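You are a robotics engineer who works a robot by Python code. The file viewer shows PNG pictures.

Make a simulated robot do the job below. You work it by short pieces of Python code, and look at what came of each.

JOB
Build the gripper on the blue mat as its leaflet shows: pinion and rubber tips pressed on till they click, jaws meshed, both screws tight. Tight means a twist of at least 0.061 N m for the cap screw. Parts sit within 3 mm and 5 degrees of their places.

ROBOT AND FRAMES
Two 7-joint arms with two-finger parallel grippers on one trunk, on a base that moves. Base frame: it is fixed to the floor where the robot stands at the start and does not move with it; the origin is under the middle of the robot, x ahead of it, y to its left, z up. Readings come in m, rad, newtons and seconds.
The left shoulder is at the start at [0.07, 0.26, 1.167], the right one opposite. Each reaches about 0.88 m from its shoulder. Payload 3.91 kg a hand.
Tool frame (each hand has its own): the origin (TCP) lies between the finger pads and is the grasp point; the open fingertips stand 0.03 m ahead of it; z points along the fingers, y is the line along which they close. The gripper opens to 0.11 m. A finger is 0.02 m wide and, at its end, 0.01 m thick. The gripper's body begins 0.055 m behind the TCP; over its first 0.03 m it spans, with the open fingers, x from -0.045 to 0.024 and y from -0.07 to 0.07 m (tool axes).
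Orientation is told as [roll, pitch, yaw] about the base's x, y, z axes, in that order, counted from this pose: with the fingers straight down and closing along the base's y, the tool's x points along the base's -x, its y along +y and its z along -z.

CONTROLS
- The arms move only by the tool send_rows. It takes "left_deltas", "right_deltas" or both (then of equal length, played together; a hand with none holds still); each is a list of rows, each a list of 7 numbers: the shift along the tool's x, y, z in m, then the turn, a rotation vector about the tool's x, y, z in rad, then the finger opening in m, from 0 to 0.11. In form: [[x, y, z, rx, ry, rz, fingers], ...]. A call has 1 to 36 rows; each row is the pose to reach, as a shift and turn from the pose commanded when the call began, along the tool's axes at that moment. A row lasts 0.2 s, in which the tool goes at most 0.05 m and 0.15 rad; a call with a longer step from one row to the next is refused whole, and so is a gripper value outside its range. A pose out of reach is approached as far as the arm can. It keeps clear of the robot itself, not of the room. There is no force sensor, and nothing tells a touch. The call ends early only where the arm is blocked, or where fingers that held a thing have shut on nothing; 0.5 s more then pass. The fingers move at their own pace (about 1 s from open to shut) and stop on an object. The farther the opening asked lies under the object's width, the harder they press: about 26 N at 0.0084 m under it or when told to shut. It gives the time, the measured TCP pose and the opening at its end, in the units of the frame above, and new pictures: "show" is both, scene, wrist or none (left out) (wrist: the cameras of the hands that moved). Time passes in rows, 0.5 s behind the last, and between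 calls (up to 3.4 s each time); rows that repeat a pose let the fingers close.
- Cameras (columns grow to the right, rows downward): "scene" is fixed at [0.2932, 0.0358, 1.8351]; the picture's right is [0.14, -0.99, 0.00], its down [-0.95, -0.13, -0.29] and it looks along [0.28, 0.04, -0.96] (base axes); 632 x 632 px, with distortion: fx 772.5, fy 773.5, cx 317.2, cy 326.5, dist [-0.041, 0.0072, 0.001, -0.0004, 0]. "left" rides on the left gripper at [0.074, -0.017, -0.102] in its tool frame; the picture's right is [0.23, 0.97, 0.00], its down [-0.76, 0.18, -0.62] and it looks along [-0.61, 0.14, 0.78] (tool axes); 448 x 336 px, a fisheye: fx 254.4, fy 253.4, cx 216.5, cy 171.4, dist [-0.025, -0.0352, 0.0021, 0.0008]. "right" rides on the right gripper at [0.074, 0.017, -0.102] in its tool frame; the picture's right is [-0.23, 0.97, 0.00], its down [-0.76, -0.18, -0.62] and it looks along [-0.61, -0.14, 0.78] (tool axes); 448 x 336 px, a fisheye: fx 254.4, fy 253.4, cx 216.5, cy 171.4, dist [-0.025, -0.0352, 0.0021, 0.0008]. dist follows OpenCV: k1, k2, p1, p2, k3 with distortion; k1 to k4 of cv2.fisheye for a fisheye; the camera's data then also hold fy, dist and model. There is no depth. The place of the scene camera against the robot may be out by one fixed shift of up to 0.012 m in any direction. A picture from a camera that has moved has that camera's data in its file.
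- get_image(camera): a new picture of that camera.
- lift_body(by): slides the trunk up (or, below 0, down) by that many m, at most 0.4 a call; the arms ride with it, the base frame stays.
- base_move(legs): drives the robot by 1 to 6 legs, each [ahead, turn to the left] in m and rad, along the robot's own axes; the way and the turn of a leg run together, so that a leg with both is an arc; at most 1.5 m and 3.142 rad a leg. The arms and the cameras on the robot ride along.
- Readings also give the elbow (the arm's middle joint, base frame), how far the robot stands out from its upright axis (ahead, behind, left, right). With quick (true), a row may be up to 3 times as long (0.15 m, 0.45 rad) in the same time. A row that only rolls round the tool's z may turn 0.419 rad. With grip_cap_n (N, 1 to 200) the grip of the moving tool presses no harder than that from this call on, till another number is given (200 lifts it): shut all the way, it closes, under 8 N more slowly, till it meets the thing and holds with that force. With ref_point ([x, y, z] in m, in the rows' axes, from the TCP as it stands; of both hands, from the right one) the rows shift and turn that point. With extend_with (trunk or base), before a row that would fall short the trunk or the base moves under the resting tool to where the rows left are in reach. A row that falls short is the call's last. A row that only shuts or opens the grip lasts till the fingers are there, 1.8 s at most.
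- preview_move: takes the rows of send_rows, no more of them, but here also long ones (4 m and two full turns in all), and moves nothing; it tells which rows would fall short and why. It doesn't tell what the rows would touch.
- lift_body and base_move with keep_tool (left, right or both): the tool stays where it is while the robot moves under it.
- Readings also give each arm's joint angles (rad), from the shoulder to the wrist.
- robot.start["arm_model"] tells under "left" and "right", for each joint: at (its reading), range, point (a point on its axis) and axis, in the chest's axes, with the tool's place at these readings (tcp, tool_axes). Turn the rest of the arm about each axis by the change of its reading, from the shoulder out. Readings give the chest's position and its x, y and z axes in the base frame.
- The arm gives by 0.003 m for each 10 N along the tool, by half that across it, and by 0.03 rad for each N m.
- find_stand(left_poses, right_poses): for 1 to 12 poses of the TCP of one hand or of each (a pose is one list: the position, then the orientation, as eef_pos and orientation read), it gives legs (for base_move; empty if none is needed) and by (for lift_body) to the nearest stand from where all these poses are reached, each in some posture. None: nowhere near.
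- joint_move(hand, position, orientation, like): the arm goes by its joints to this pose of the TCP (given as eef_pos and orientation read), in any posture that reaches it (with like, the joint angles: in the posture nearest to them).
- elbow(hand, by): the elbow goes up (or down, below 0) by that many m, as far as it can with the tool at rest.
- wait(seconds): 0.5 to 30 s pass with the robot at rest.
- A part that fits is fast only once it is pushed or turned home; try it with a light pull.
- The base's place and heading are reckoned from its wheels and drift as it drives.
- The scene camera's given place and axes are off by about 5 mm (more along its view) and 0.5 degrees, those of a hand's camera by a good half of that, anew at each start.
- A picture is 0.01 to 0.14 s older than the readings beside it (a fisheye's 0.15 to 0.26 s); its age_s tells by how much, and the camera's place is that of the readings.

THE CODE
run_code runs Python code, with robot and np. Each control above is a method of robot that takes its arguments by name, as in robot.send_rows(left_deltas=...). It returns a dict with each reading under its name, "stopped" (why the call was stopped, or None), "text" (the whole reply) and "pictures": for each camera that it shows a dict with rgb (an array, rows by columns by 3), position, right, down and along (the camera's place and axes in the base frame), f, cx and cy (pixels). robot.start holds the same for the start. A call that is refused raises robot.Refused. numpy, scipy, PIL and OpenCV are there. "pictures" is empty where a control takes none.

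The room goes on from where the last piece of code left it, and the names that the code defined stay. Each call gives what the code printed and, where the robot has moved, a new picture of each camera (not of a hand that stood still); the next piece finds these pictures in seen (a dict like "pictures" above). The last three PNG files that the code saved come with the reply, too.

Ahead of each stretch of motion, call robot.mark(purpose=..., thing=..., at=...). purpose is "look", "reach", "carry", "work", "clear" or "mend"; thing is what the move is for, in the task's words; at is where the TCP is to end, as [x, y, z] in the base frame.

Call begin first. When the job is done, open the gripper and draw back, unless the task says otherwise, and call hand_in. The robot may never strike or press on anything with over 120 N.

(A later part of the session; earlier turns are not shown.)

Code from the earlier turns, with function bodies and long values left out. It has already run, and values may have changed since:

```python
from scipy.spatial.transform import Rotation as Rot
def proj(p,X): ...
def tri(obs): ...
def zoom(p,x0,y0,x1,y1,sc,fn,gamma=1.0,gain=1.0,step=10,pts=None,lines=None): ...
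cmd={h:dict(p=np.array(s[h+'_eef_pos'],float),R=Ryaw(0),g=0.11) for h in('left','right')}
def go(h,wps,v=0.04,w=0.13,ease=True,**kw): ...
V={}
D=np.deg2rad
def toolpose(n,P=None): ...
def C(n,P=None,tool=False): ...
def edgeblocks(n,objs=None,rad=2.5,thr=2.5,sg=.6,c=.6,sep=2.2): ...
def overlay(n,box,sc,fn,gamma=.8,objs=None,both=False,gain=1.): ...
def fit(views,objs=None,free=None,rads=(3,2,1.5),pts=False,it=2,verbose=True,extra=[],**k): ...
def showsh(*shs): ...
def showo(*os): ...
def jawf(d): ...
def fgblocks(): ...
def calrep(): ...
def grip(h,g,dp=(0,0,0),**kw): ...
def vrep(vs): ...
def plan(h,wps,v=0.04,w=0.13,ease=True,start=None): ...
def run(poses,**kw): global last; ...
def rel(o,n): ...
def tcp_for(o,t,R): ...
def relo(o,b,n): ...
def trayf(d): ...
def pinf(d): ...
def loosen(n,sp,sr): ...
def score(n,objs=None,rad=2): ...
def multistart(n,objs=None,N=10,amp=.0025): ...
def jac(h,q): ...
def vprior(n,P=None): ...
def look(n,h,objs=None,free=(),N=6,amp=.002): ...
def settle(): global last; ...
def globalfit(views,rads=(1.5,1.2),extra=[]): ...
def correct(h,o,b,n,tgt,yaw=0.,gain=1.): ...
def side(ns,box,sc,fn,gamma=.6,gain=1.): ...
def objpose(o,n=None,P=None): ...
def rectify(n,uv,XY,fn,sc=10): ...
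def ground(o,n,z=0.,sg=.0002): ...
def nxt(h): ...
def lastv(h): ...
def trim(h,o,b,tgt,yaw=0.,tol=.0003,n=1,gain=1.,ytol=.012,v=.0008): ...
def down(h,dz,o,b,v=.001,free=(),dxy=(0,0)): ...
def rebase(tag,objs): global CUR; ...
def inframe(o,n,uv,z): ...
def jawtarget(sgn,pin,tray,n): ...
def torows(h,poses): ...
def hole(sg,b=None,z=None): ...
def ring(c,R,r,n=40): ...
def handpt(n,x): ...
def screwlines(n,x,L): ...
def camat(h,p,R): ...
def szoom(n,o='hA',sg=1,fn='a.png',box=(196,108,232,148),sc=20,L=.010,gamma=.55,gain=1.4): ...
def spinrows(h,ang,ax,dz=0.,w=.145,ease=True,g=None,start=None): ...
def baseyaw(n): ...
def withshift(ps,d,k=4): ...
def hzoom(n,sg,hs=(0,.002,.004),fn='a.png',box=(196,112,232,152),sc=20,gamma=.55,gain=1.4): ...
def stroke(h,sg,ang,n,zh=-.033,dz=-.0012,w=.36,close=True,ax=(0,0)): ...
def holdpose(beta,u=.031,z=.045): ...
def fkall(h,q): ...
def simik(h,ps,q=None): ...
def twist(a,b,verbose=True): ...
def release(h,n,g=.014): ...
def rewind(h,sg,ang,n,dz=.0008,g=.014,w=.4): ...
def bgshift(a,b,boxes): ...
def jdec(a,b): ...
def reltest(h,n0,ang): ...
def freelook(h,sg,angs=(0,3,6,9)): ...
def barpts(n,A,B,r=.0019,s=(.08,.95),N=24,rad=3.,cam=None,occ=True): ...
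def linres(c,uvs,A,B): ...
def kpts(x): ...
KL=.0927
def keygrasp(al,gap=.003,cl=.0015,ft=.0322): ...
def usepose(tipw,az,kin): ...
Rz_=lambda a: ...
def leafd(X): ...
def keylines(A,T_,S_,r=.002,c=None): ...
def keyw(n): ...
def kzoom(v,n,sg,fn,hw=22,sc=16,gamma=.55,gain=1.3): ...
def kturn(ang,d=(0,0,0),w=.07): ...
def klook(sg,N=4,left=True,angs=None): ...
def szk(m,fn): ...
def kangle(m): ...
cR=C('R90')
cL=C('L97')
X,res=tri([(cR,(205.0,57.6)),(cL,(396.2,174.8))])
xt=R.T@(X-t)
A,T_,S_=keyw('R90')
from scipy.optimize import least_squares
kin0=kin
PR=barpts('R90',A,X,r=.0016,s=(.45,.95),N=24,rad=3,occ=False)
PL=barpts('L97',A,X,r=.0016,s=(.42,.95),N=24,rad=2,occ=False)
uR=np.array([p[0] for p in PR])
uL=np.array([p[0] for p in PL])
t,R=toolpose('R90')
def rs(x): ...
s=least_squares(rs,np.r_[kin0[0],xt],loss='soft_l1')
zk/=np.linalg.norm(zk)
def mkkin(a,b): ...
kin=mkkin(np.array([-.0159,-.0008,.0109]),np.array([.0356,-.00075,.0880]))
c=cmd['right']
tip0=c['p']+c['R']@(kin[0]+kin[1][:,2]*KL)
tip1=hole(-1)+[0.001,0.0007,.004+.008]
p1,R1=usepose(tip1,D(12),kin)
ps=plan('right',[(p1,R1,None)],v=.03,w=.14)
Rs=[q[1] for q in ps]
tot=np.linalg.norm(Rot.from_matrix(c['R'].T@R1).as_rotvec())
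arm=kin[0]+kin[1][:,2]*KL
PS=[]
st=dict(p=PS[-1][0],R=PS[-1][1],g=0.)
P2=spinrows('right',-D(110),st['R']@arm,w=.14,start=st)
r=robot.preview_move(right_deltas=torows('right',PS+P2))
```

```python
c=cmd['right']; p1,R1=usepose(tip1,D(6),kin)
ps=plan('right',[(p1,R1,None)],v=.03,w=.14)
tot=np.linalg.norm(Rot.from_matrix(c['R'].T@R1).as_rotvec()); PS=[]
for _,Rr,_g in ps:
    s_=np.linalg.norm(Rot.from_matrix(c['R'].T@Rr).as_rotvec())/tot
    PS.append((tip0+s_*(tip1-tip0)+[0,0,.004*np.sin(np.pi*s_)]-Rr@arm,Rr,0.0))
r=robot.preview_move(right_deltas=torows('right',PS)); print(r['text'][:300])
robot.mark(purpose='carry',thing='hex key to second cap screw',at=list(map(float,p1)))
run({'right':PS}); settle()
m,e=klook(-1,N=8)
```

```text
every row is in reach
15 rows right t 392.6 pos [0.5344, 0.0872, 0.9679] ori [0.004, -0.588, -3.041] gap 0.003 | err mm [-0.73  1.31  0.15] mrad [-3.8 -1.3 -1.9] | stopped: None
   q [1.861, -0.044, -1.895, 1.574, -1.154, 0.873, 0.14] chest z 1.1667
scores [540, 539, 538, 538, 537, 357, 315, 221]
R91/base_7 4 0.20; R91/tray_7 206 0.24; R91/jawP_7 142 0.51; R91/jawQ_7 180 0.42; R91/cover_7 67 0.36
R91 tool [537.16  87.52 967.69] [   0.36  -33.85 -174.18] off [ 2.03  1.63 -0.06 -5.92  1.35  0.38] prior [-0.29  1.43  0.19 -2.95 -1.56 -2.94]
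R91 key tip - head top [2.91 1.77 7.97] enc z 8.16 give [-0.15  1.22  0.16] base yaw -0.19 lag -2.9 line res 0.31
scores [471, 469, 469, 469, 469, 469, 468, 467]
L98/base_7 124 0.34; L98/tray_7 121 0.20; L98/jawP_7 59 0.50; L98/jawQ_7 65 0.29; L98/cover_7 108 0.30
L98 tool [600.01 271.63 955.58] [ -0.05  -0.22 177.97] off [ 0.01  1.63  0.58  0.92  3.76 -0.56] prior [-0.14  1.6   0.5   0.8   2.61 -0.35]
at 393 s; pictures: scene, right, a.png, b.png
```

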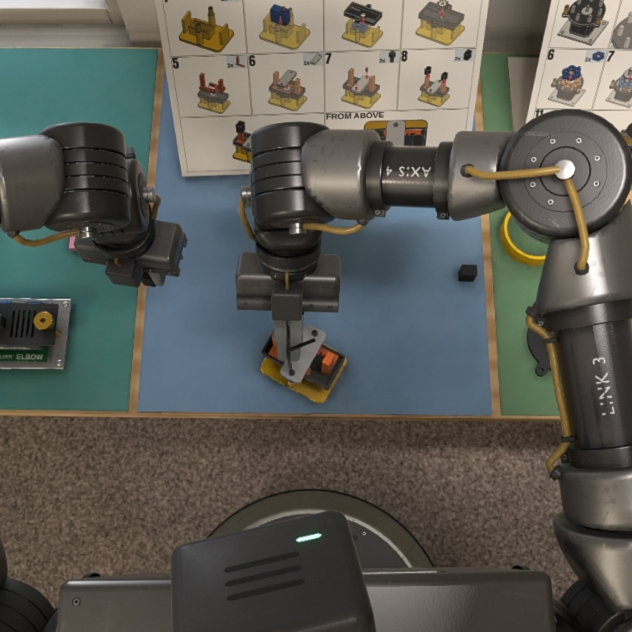

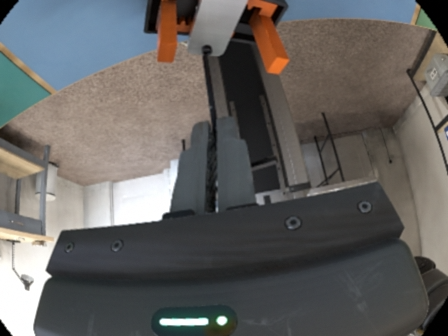

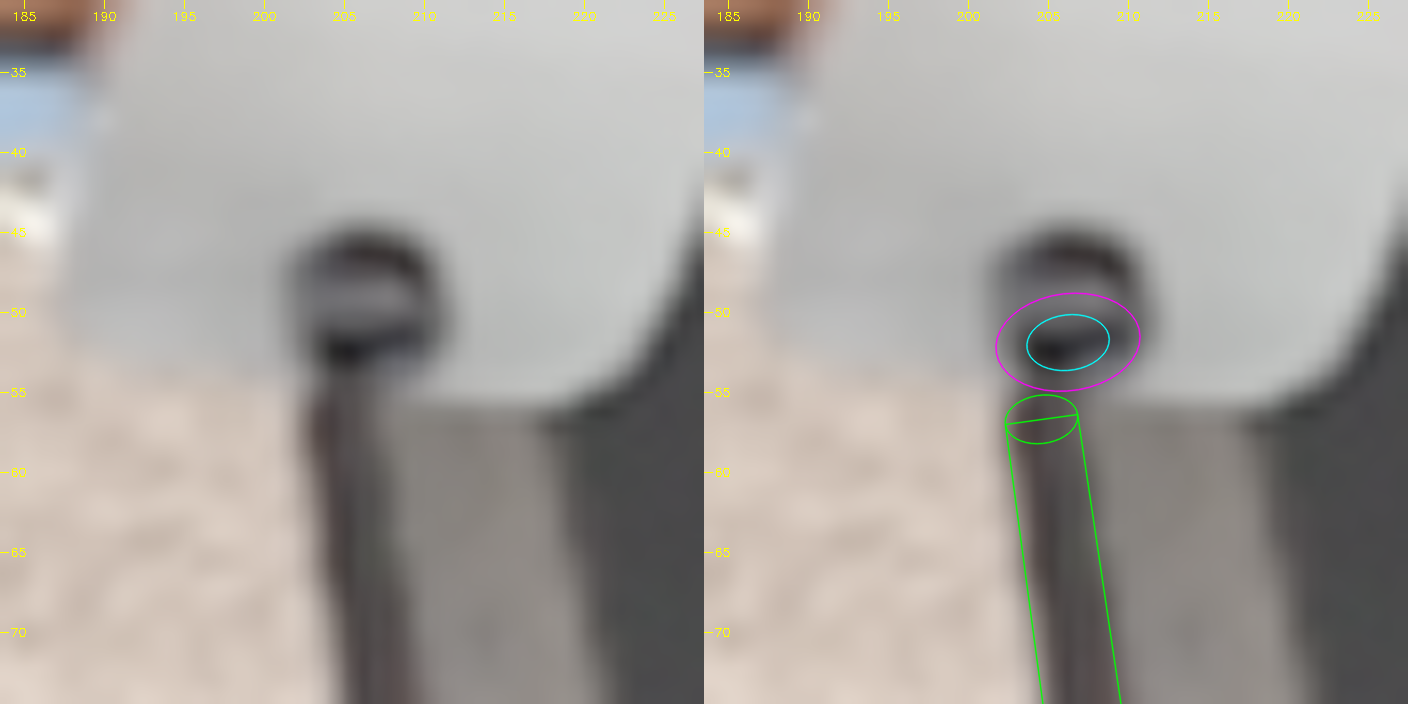

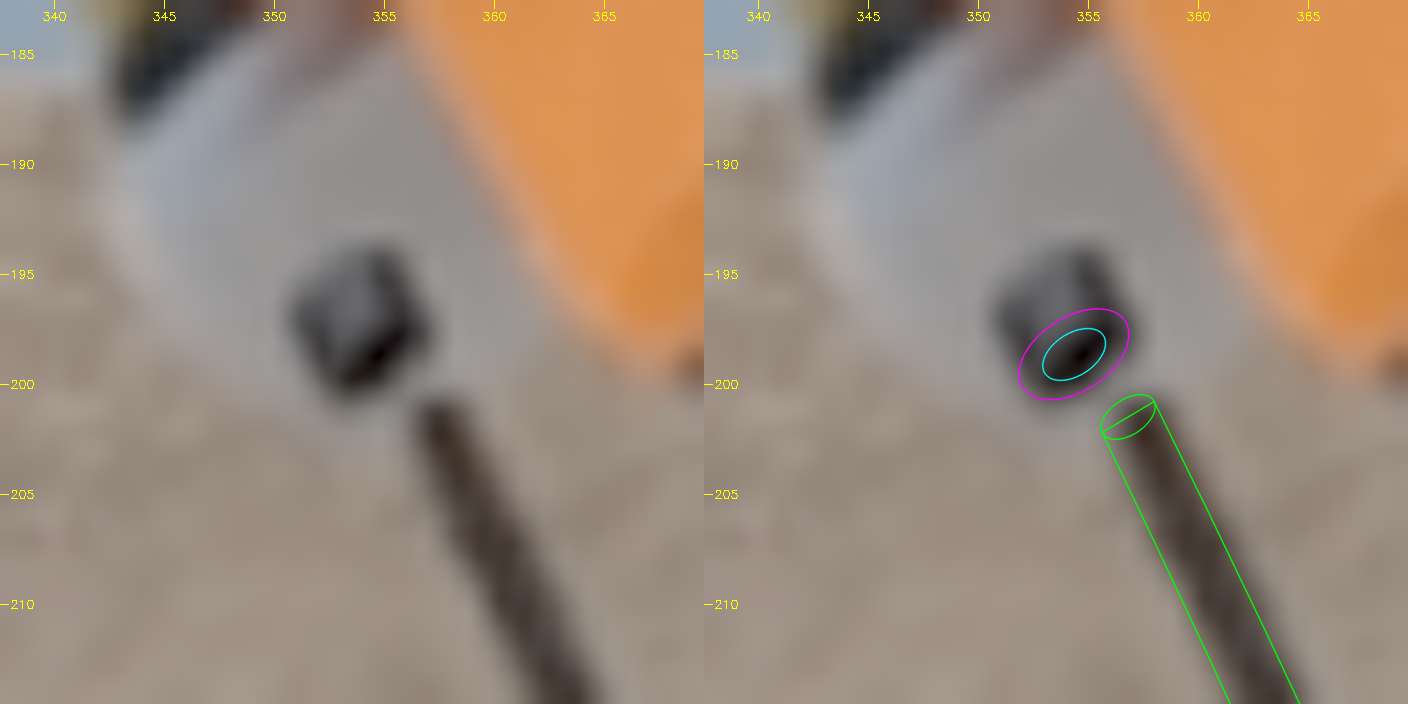

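```python
def headc(v,sg):
    c=C(v); im=V[v]['f32'].mean(2); uv=proj(c,hole(sg)+[0,0,.002])[0]; return uv
def kline(m,n,sg,hL=(0,0),hR=(0,0),s=(.5,.93)):
    A,T_,S_=keyw(m); cR=C(m); cL=C(n)
    uR=np.array([p[0] for p in barpts(m,A,T_,r=.0016,s=s,N=24,rad=2.5,occ=False)])-hR; uL=np.array([p[0] for p in barpts(n,A,T_,r=.0016,s=s,N=24,rad=2.5,occ=False)])-hL
    def rs(x):
        a=A+[x[0],x[1],0]; b=T_+[x[2],x[3],0]
        return np.r_[linres(cR,uR,a,b)/.2,linres(cL,uL,a,b)/.2,(x[:2]-x[2:])/.002]
    q=least_squares(rs,np.zeros(4),loss='soft_l1'); e=T_+[q.x[2],q.x[3],0]-hole(sg)-[0,0,.004]
    print('line tip - head',np.round(e*1e3,2),'top-tip',np.round((A[:2]+q.x[:2]-T_[:2]-q.x[2:])*1e3,2),'n',len(uR),len(uL),'rms',round(np.median(np.abs(q.fun)),2)); return e
kline('R91','L98',-1); kline('R91','L98',-1,hL=(.3,-.1))
print(headc('L98',-1),headc('R91',-1))
im=V['L98']['f32'].mean(2); print(np.round(im[191:204,348:361]).astype(int))
im=V['R91']['f32'].mean(2); print(np.round(im[42:57,198:215]).astype(int))
```

```text
line tip - head [3.31 1.58 7.97] top-tip [-0.9   0.46] n 24 24 rms 0.24
line tip - head [2.83 1.59 7.97] top-tip [-0.83  0.46] n 24 24 rms 0.24
[353.7537 197.4646] [205.9857  50.2463]
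[[80 78 75 73 71 70 69 68 69 69 69 70 76]
 [80 78 76 74 72 72 70 70 69 69 69 70 71]
 [78 77 77 74 71 71 71 70 70 70 70 71 71]
 [77 77 77 75 67 56 43 35 55 71 71 72 74]
 [77 76 77 66 52 41 34 17 38 72 74 73 75]
 [79 77 74 47 34 36 37 19 23 59 75 74 75]
 [80 77 71 33 23 34 33 17 12 39 74 76 76]
 [80 79 76 44 16 26 16  3  9 34 74 78 78]
 [79 79 77 60 23 16  4  5 30 52 77 79 78]
 [77 77 78 71 43 16 12 25 51 62 67 75 76]
 [71 73 72 72 62 45 49 59 52 27 29 54 75]
 [65 66 67 69 70 67 70 72 51 17 14 40 69]
 [64 67 68 66 67 71 73 74 56 24 12 27 55]]
[[105 105 106 106 106 108 112 114 116 117 117 117 116 117 116 117 118]
 [104 103 103 104 104 106 111 111 112 113 114 115 115 115 115 115 116]
 [103 103 103 103 103 102 100  93  89  90  96 102 109 115 116 114 115]
 [104 103 102 101  96  86  69  52  44  46  56  69  90 106 113 114 114]
 [104 102 100  93  76  56  37  22  15  16  21  32  59  88 109 115 114]
 [101 100  97  81  58  40  28  22  19  18  15  13  33  71 102 113 114]
 [100  99  95  77  54  41  35  32  32  34  34  24  28  61  95 111 114]
 [102 100  97  79  58  47  44  45  47  50  51  39  33  55  87 109 112]
 [103 103  99  81  60  47  40  39  39  40  40  36  36  50  80 106 110]
 [104 104 101  85  61  40  26  26  27  25  22  21  30  48  78 104 108]
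 [105 105 102  87  63  36  14   8  10  14  17  21  32  56  84 104 108]
 [107 104 103  94  72  43  17   9  12  23  35  40  50  74  95 106 109]
 [111 106 107 102  85  56  29  21  25  35  46  55  70  90 104 109 111]
 [115 115 117 111  86  52  28  24  28  39  54  67  80  91  98 103 106]
 [119 119 124 115  81  40  21  24  28  41  55  61  64  66  68  70  74]]
at 393 s; pictures: none, as the robot has not moved
```

```python
c=cmd['right']; go('right',[(c['p']+[-.0026,-.0013,-.006],None,None)],v=.002,ease=False); settle()
m,e=klook(-1,N=5); kline(m,lastv('left'),-1,hL=(.3,-.1))
```

```text
4 rows right t 394.2 pos [0.5326, 0.0839, 0.962] ori [0.002, -0.588, -3.041] gap 0.003 | err mm [ 0.07 -0.69  0.25] mrad [-2.1 -1.1 -3. ] | stopped: None
   q [1.847, -0.035, -1.894, 1.59, -1.148, 0.853, 0.15] chest z 1.1667
scores [515, 515, 514, 514, 401]
R92/tray_7 206 0.21; R92/jawP_7 89 0.55; R92/jawQ_7 194 0.40; R92/cover_7 64 0.39
R92 tool [534.54  84.59 961.27] [   0.24  -33.87 -174.24] off [ 2.01  0.01 -0.48 -4.26  1.8  -1.81] prior [ 0.05 -0.21 -0.02 -3.21 -2.07 -2.84]
R92 key tip - head top [ 0.24 -0.95  1.56] enc z 1.95 give [ 0.23 -0.45 -0.05] base yaw -0.06 lag -2.8 line res 0.12
scores [470, 470, 470, 470, 470]
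L99/base_7 126 0.34; L99/tray_7 121 0.20; L99/jawP_7 62 0.57; L99/jawQ_7 65 0.26; L99/cover_7 106 0.23
L99 tool [600.11 271.72 955.73] [ -0.05  -0.18 177.94] off [ 0.11  1.72  0.73  0.9   3.03 -0.99] prior [-0.14  1.6   0.5   0.8   2.62 -0.36]
line tip - head [ 0.48 -1.07  1.56] top-tip [-1.04  0.38] n 24 24 rms 0.34
at 395 s; pictures: scene, right, a.png, b.png
```

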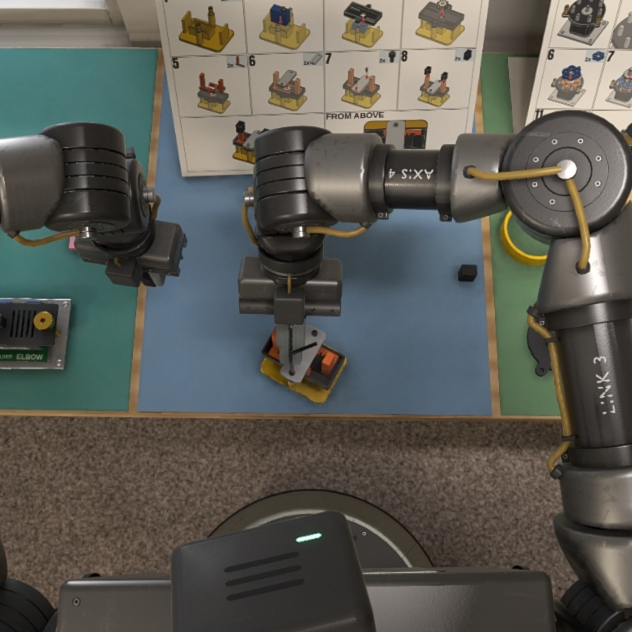

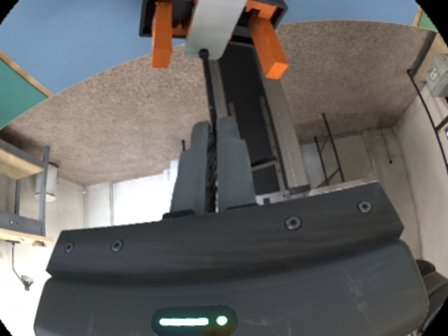

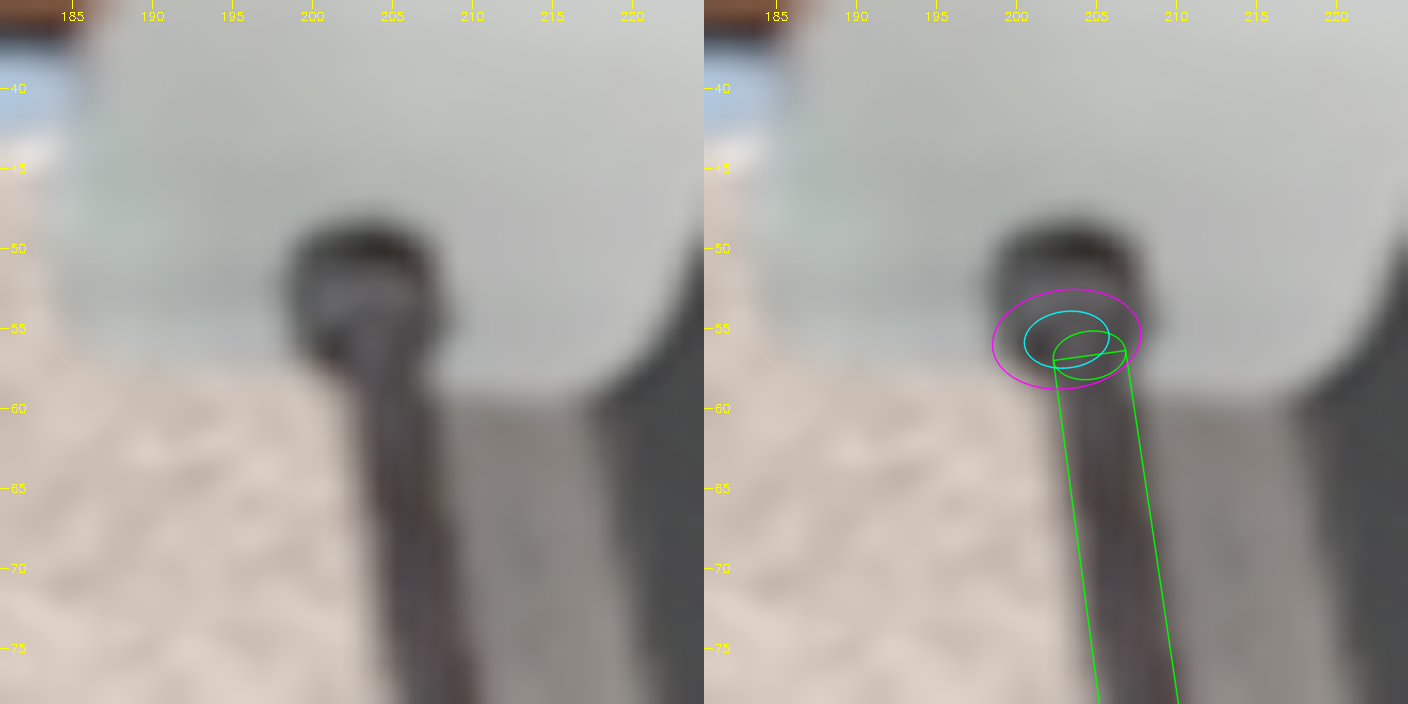

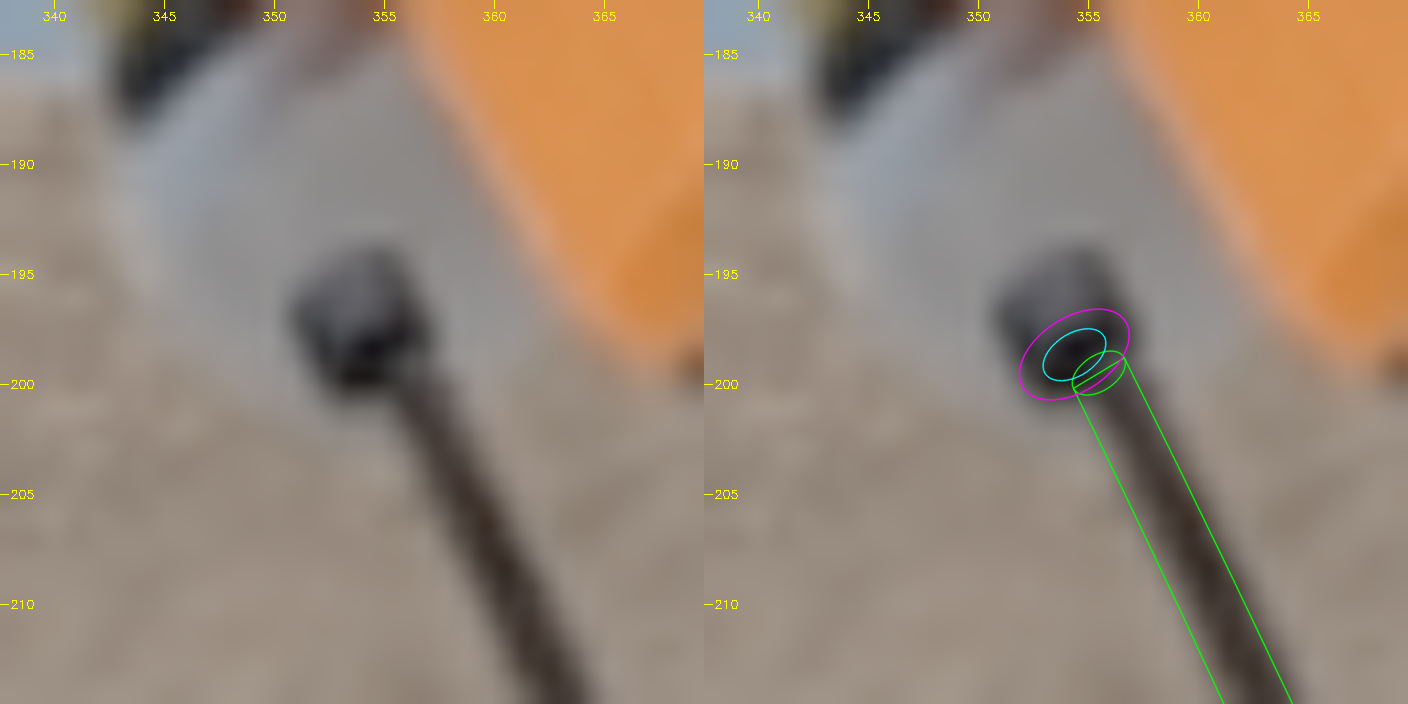

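```python
c=cmd['right']; go('right',[(c['p']+[-.0003,.0006,-.0006],None,None)],v=.0005,ease=False); settle()
m,e=klook(-1,N=5); kline(m,lastv('left'),-1,hL=(.3,-.1))
```

```text
2 rows right t 395.4 pos [0.5324, 0.0855, 0.9617] ori [0.002, -0.588, -3.041] gap 0.003 | err mm [0.17 0.31 0.55] mrad [-2.1 -1.1 -3. ] | stopped: None
   q [1.847, -0.038, -1.894, 1.585, -1.15, 0.855, 0.148] chest z 1.1667
scores [543, 543, 454, 358, 245]
R93/tray_7 204 0.26; R93/jawP_7 131 0.45; R93/jawQ_7 189 0.45; R93/cover_7 68 0.34
R93 tool [534.87  86.26 961.23] [   0.48  -33.94 -174.31] off [ 2.64  1.08  0.08 -7.77  2.62 -0.79] prior [ 0.32  0.55  0.6  -3.69 -2.25 -2.4 ]
R93 key tip - head top [0.5  0.37 1.54] enc z 1.96 give [0.52 0.26 0.56] base yaw -0.09 lag -2.4 line res 0.19
scores [458, 458, 458, 458, 458]
L100/base_7 126 0.33; L100/tray_7 120 0.22; L100/jawP_7 63 0.51; L100/jawQ_7 64 0.27; L100/cover_7 103 0.30
L100 tool [600.   271.6  955.61] [ -0.05  -0.18 177.96] off [-0.    1.6   0.61  0.94  3.15 -0.65] prior [-0.17  1.57  0.5   0.82  2.61 -0.37]
line tip - head [0.8  0.23 1.54] top-tip [-1.21  0.63] n 24 24 rms 0.27
at 396 s; pictures: scene, a.png, b.png
```

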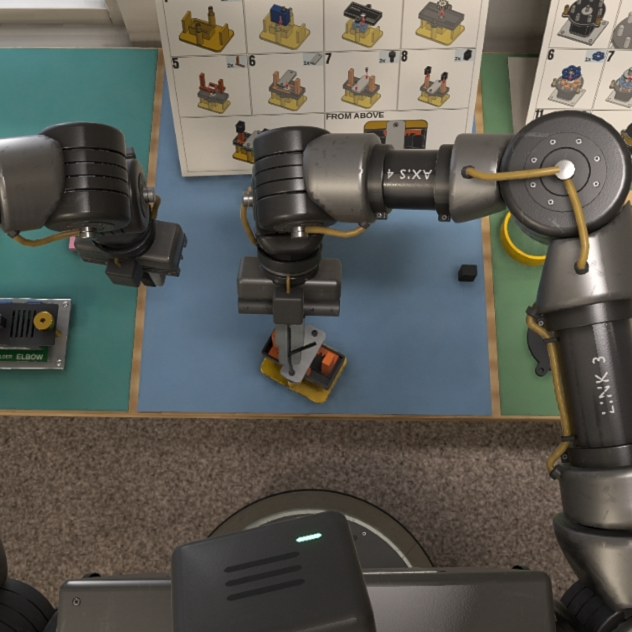

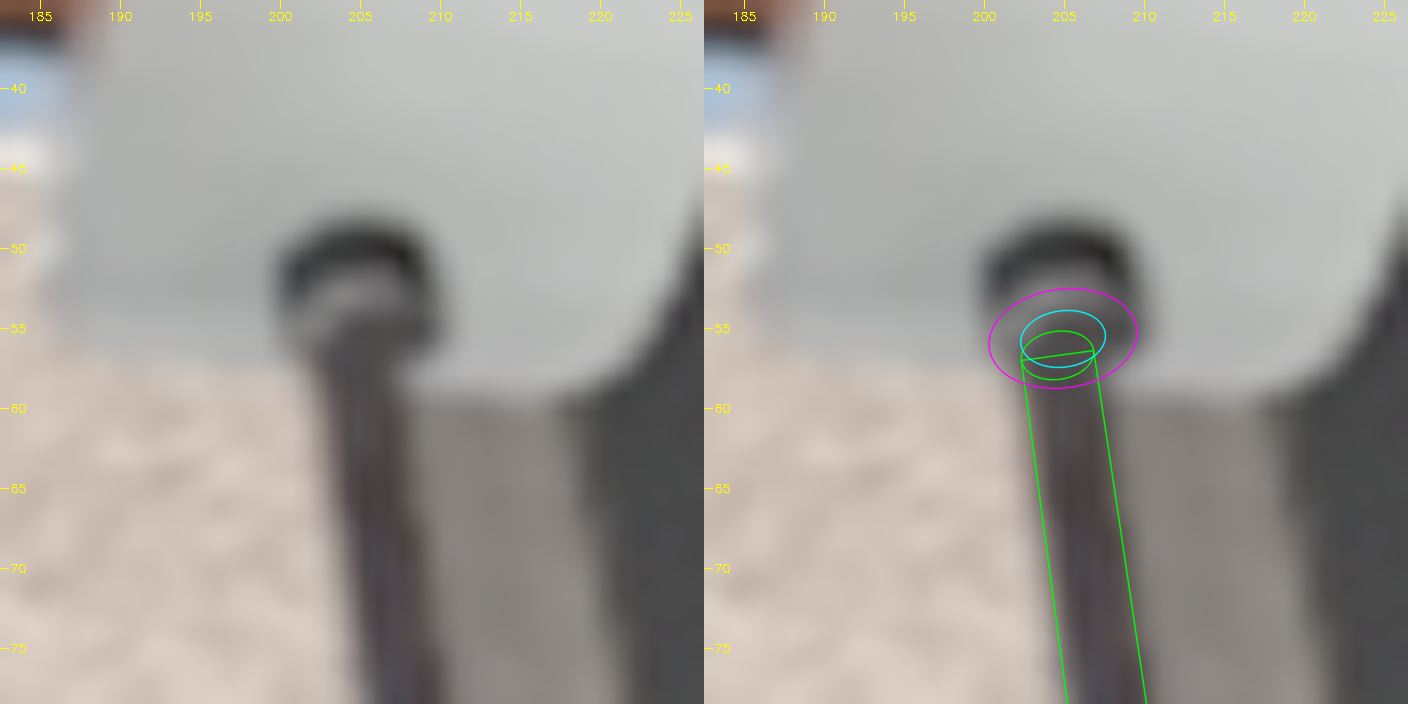

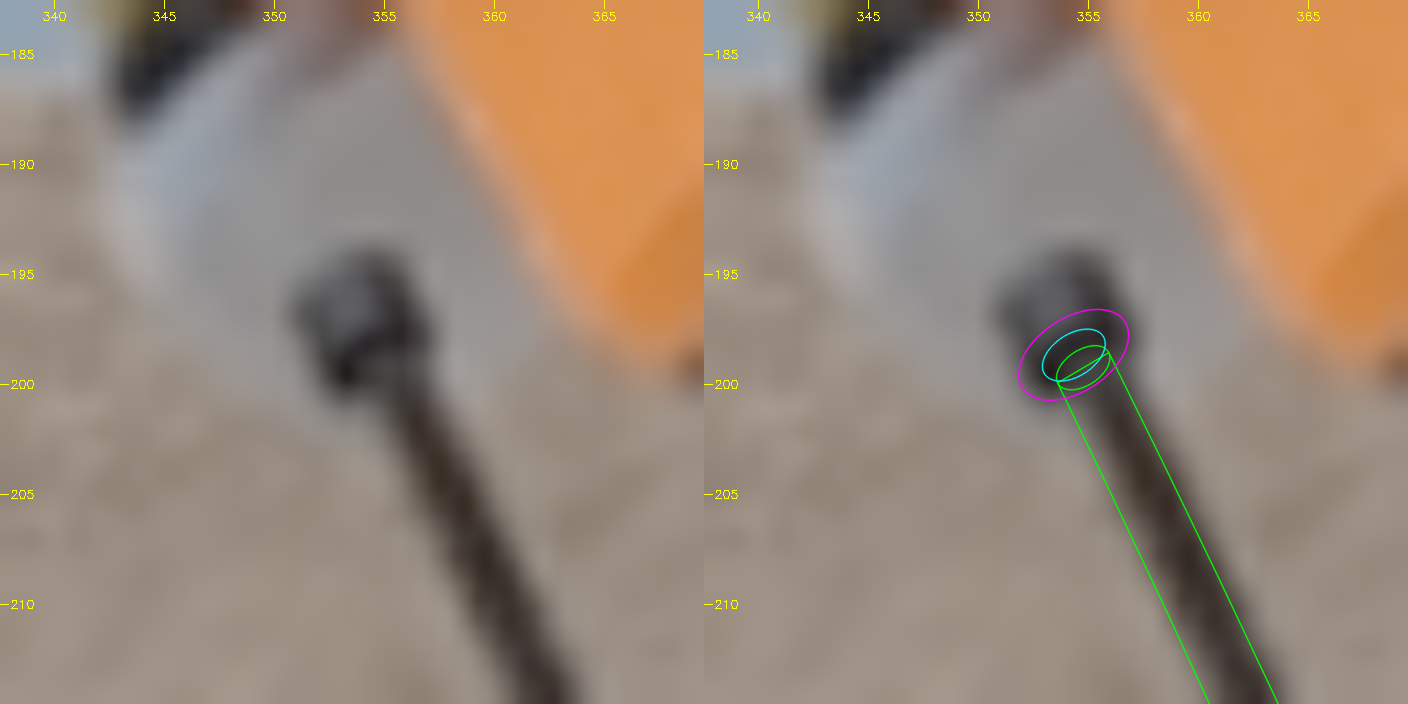

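```python
c=cmd['right']; robot.mark(purpose='work',thing='tighten second cap screw with hex key',at=list(map(float,c['p']+[-.0005,0,-.005])))
run({'right':[(c['p']+d,c['R'],0.) for d in np.array([[-.0005,0,-.0005],[-.0005,0,-.0013],[-.0005,0,-.0021],[-.0005,0,-.003]])]}); settle()
m,e=klook(-1,N=5); kline(m,lastv('left'),-1,hL=(.3,-.1))
```

```text
4 rows right t 397.1 pos [0.532, 0.0853, 0.9588] ori [0.005, -0.59, -3.043] gap 0.003 | err mm [0.27 0.11 0.65] mrad [-4.8  0.6 -3.3] | stopped: None
   q [1.838, -0.04, -1.897, 1.585, -1.148, 0.848, 0.148] chest z 1.1667
scores [553, 553, 553, 314, 273]
R94/tray_7 221 0.31; R94/jawP_7 131 0.50; R94/jawQ_7 189 0.46; R94/cover_7 83 0.37
R94 tool [533.85  85.85 957.26] [   0.53  -33.97 -174.26] off [ 2.12  0.67 -0.89 -8.55  3.05  0.61] prior [-0.12  0.54 -0.19 -5.93  0.13 -2.54]
R94 key tip - head top [-0.56 -0.14 -2.42] enc z -1.78 give [-0.13  0.03 -0.18] base yaw -0.18 lag -2.5 line res 0.13
scores [451, 448, 448, 447, 443]
L101/base_7 125 0.38; L101/tray_7 121 0.22; L101/jawP_7 62 0.61; L101/jawQ_7 66 0.27; L101/cover_7 104 0.33
L101 tool [600.06 271.5  955.71] [ -0.07  -0.26 177.97] off [ 0.06  1.5   0.71  1.4   4.53 -0.5 ] prior [-0.21  1.54  0.56  0.84  2.61 -0.36]
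line tip - head [-0.1  -0.2  -2.42] top-tip [-1.51  0.64] n 24 24 rms 0.31
at 398 s; pictures: scene, right, a.png, b.png
```

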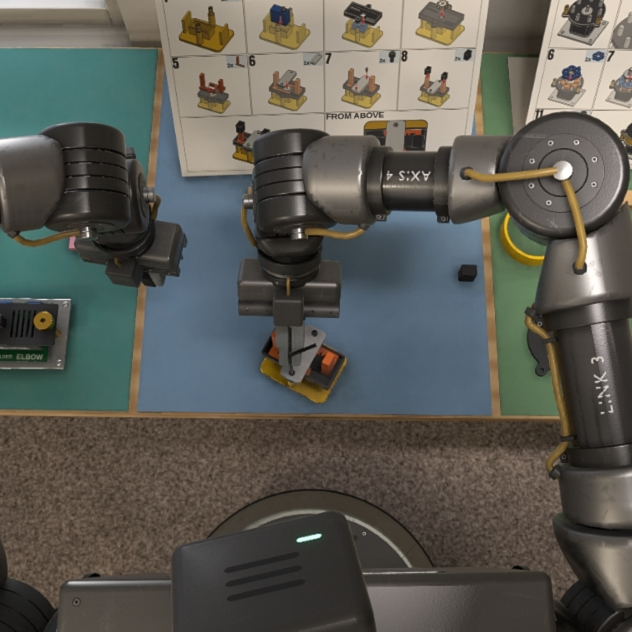

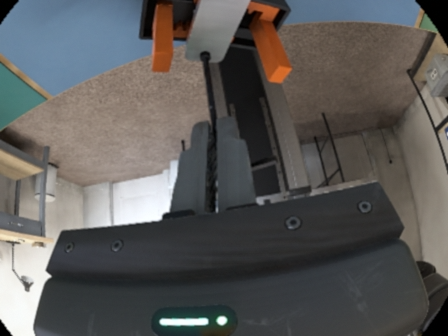

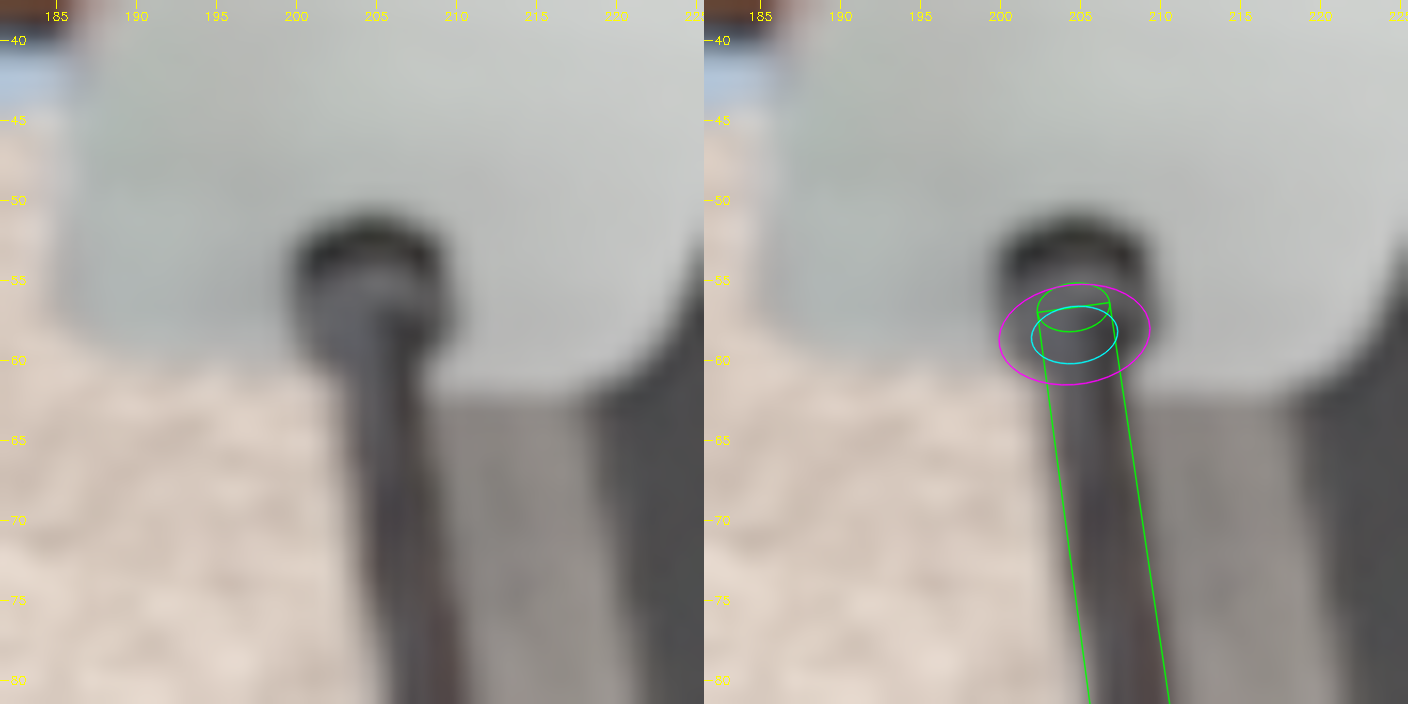

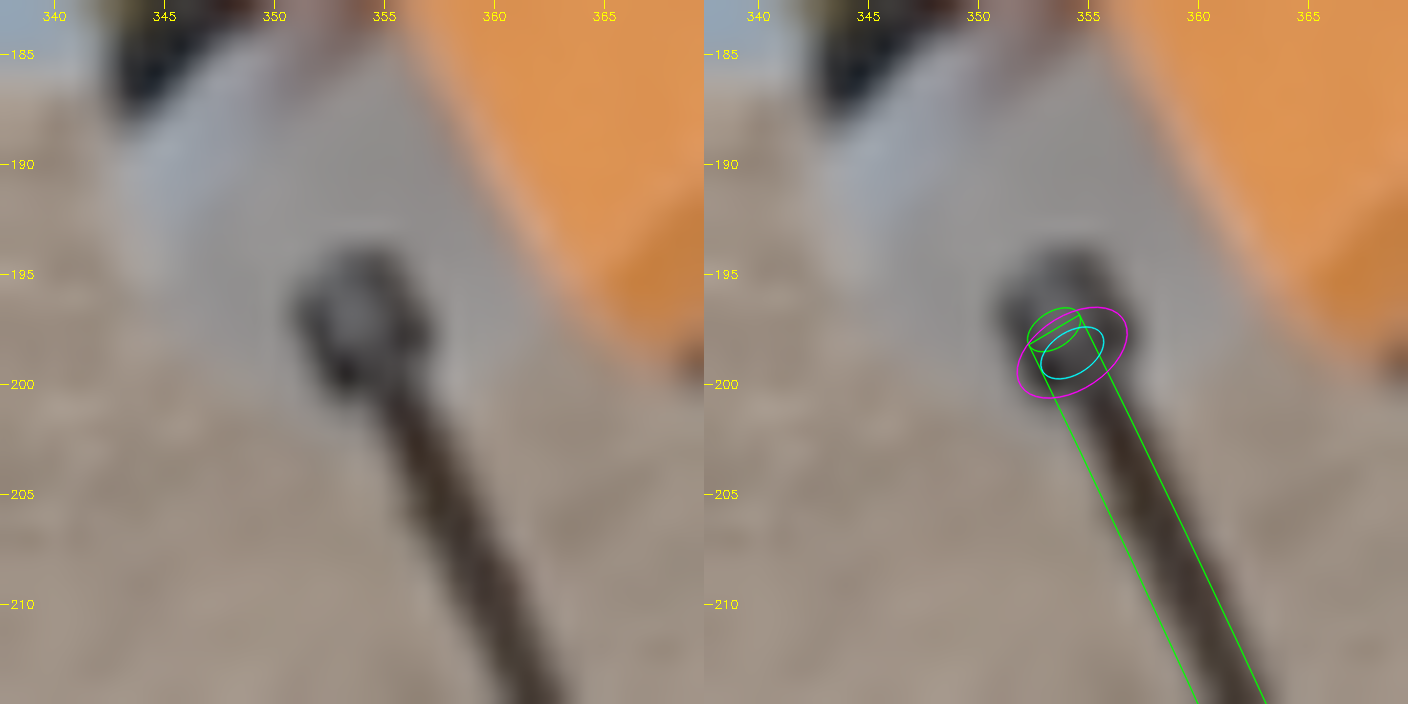

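```python
kturn(D(20),d=(0,0,-.0028))
m,e=klook(-1,angs=(0,4,8)); kline(m,lastv('left'),-1,hL=(.3,-.1)); print(baseyaw(lastv('left')))
```

```text
7 rows right t 399.3 pos [0.5307, 0.0789, 0.958] ori [-0.002, -0.591, 2.905] gap 0.003 | err mm [-0.28  0.37  2.65] mrad [1.6 1.8 6.6] | stopped: None
   q [1.737, 0.136, -1.744, 1.737, -1.103, 0.665, 0.534] chest z 1.1666
scores [590, 500, 305]
R95 key tip - head top [-0.4   0.55 -3.28] enc z -1.92 give [-0.68  0.85  2.48] base yaw 0.23 lag 2.9 line res 0.27
scores [443, 442, 442, 442]
L102/base_7 120 0.39; L102/tray_7 118 0.22; L102/jawP_7 56 0.63; L102/jawQ_7 65 0.32; L102/cover_7 107 0.26
L102 tool [600.41 271.73 955.97] [ -0.09  -0.19 178.05] off [0.41 1.73 0.97 1.67 3.35 0.87] prior [-0.27  1.57  0.56  0.83  2.54 -0.36]
line tip - head [ 0.23  0.2  -3.28] top-tip [-0.89  0.2 ] n 24 24 rms 0.25
(array([-0.68, -0.16, -0.41]), np.float64(-0.07))
at 400 s; pictures: scene, right, a.png, b.png
```

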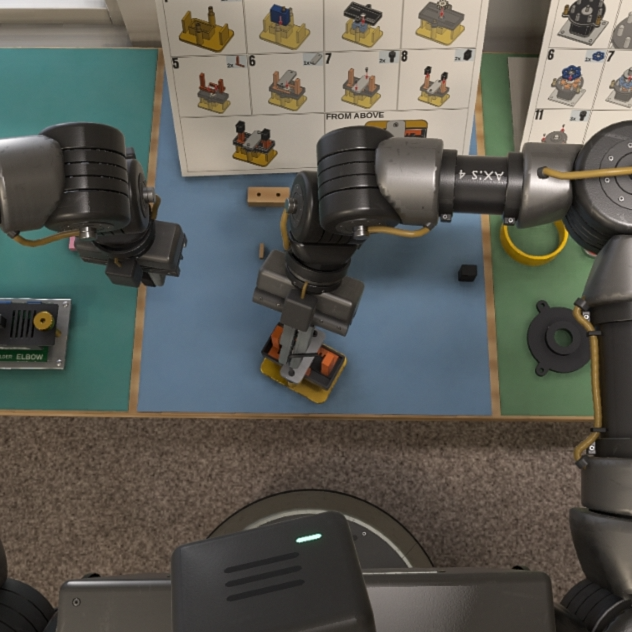

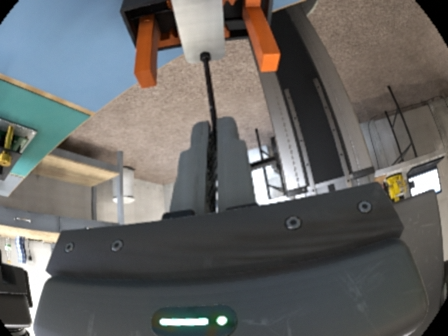

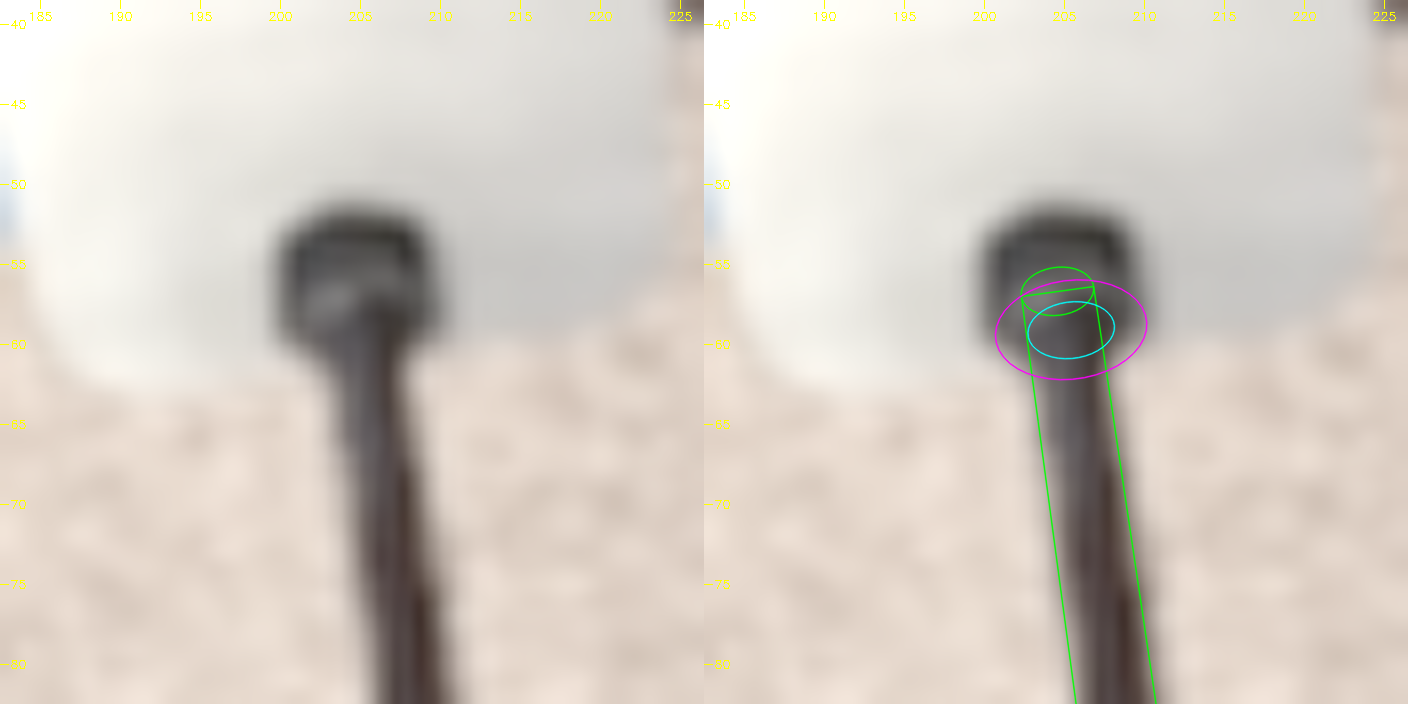

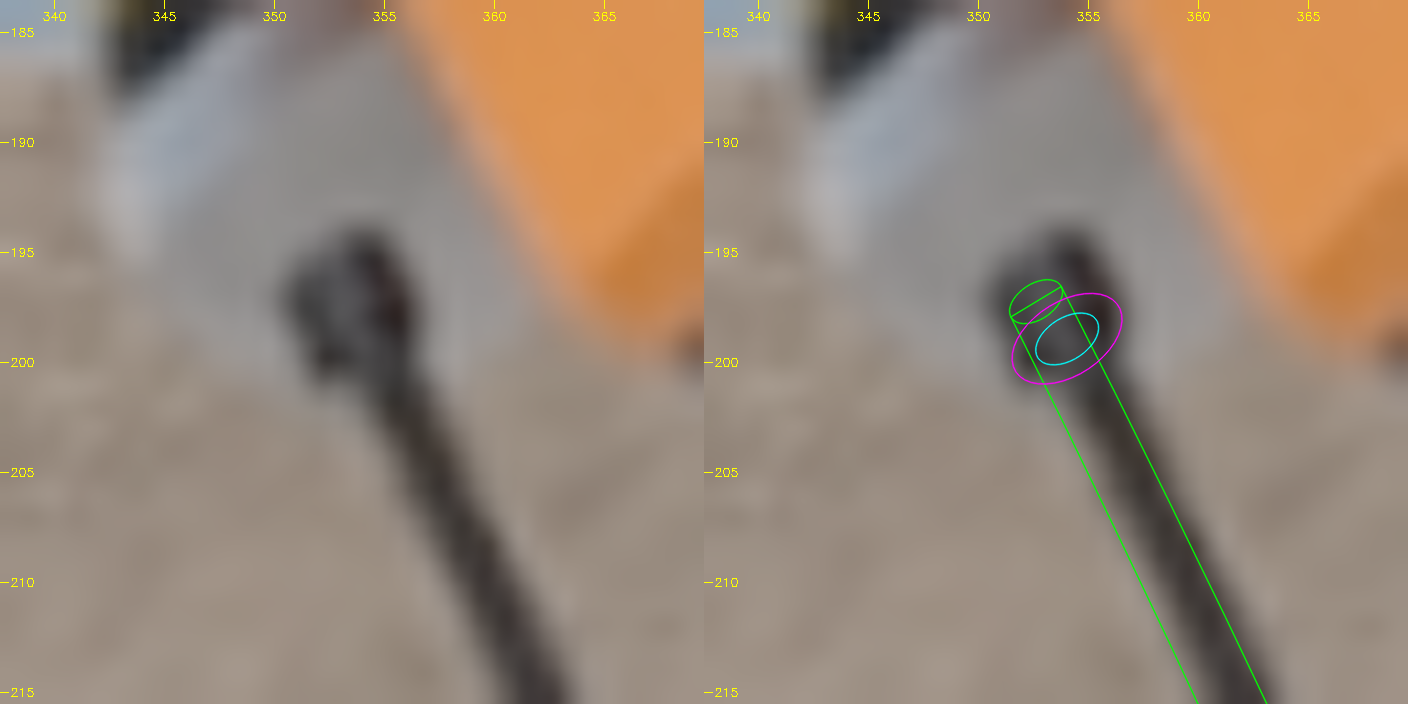

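```python
kturn(D(20))
m,e=klook(-1,angs=(0,3,6,10,15)); print(baseyaw(lastv('left'))); szk(m,'c.png')
```

```text
7 rows right t 401.6 pos [0.5302, 0.0719, 0.9578] ori [-0.008, -0.596, 2.555] gap 0.0034 | err mm [ 2.19 -0.62  2.45] mrad [9.  2.5 2.4] | stopped: None
   q [1.662, 0.279, -1.648, 1.911, -1.025, 0.456, 0.923] chest z 1.1671
scores [583, 581, 351, 257, 223]
R96 key tip - head top [-0.33  0.4  -2.65] enc z -2.86 give [1.51 1.01 1.54] base yaw -0.81 lag 2.0 line res 0.05
scores [426, 422, 421, 421]
L103/base_7 121 0.39; L103/tray_7 116 0.31; L103/jawP_7 68 0.41; L103/jawQ_7 63 0.36; L103/cover_7 110 0.27
L103 tool [599.53 272.64 955.92] [ -0.09  -0.14 178.13] off [-0.47  2.64  0.92  1.66  2.35  2.27] prior [-0.11  1.46  0.56  0.31  1.77 -0.53]
(array([ 0.37, -1.18, -0.36]), np.float64(-0.16))
at 402 s; pictures: scene, right, a.png, b.png, c.png
```

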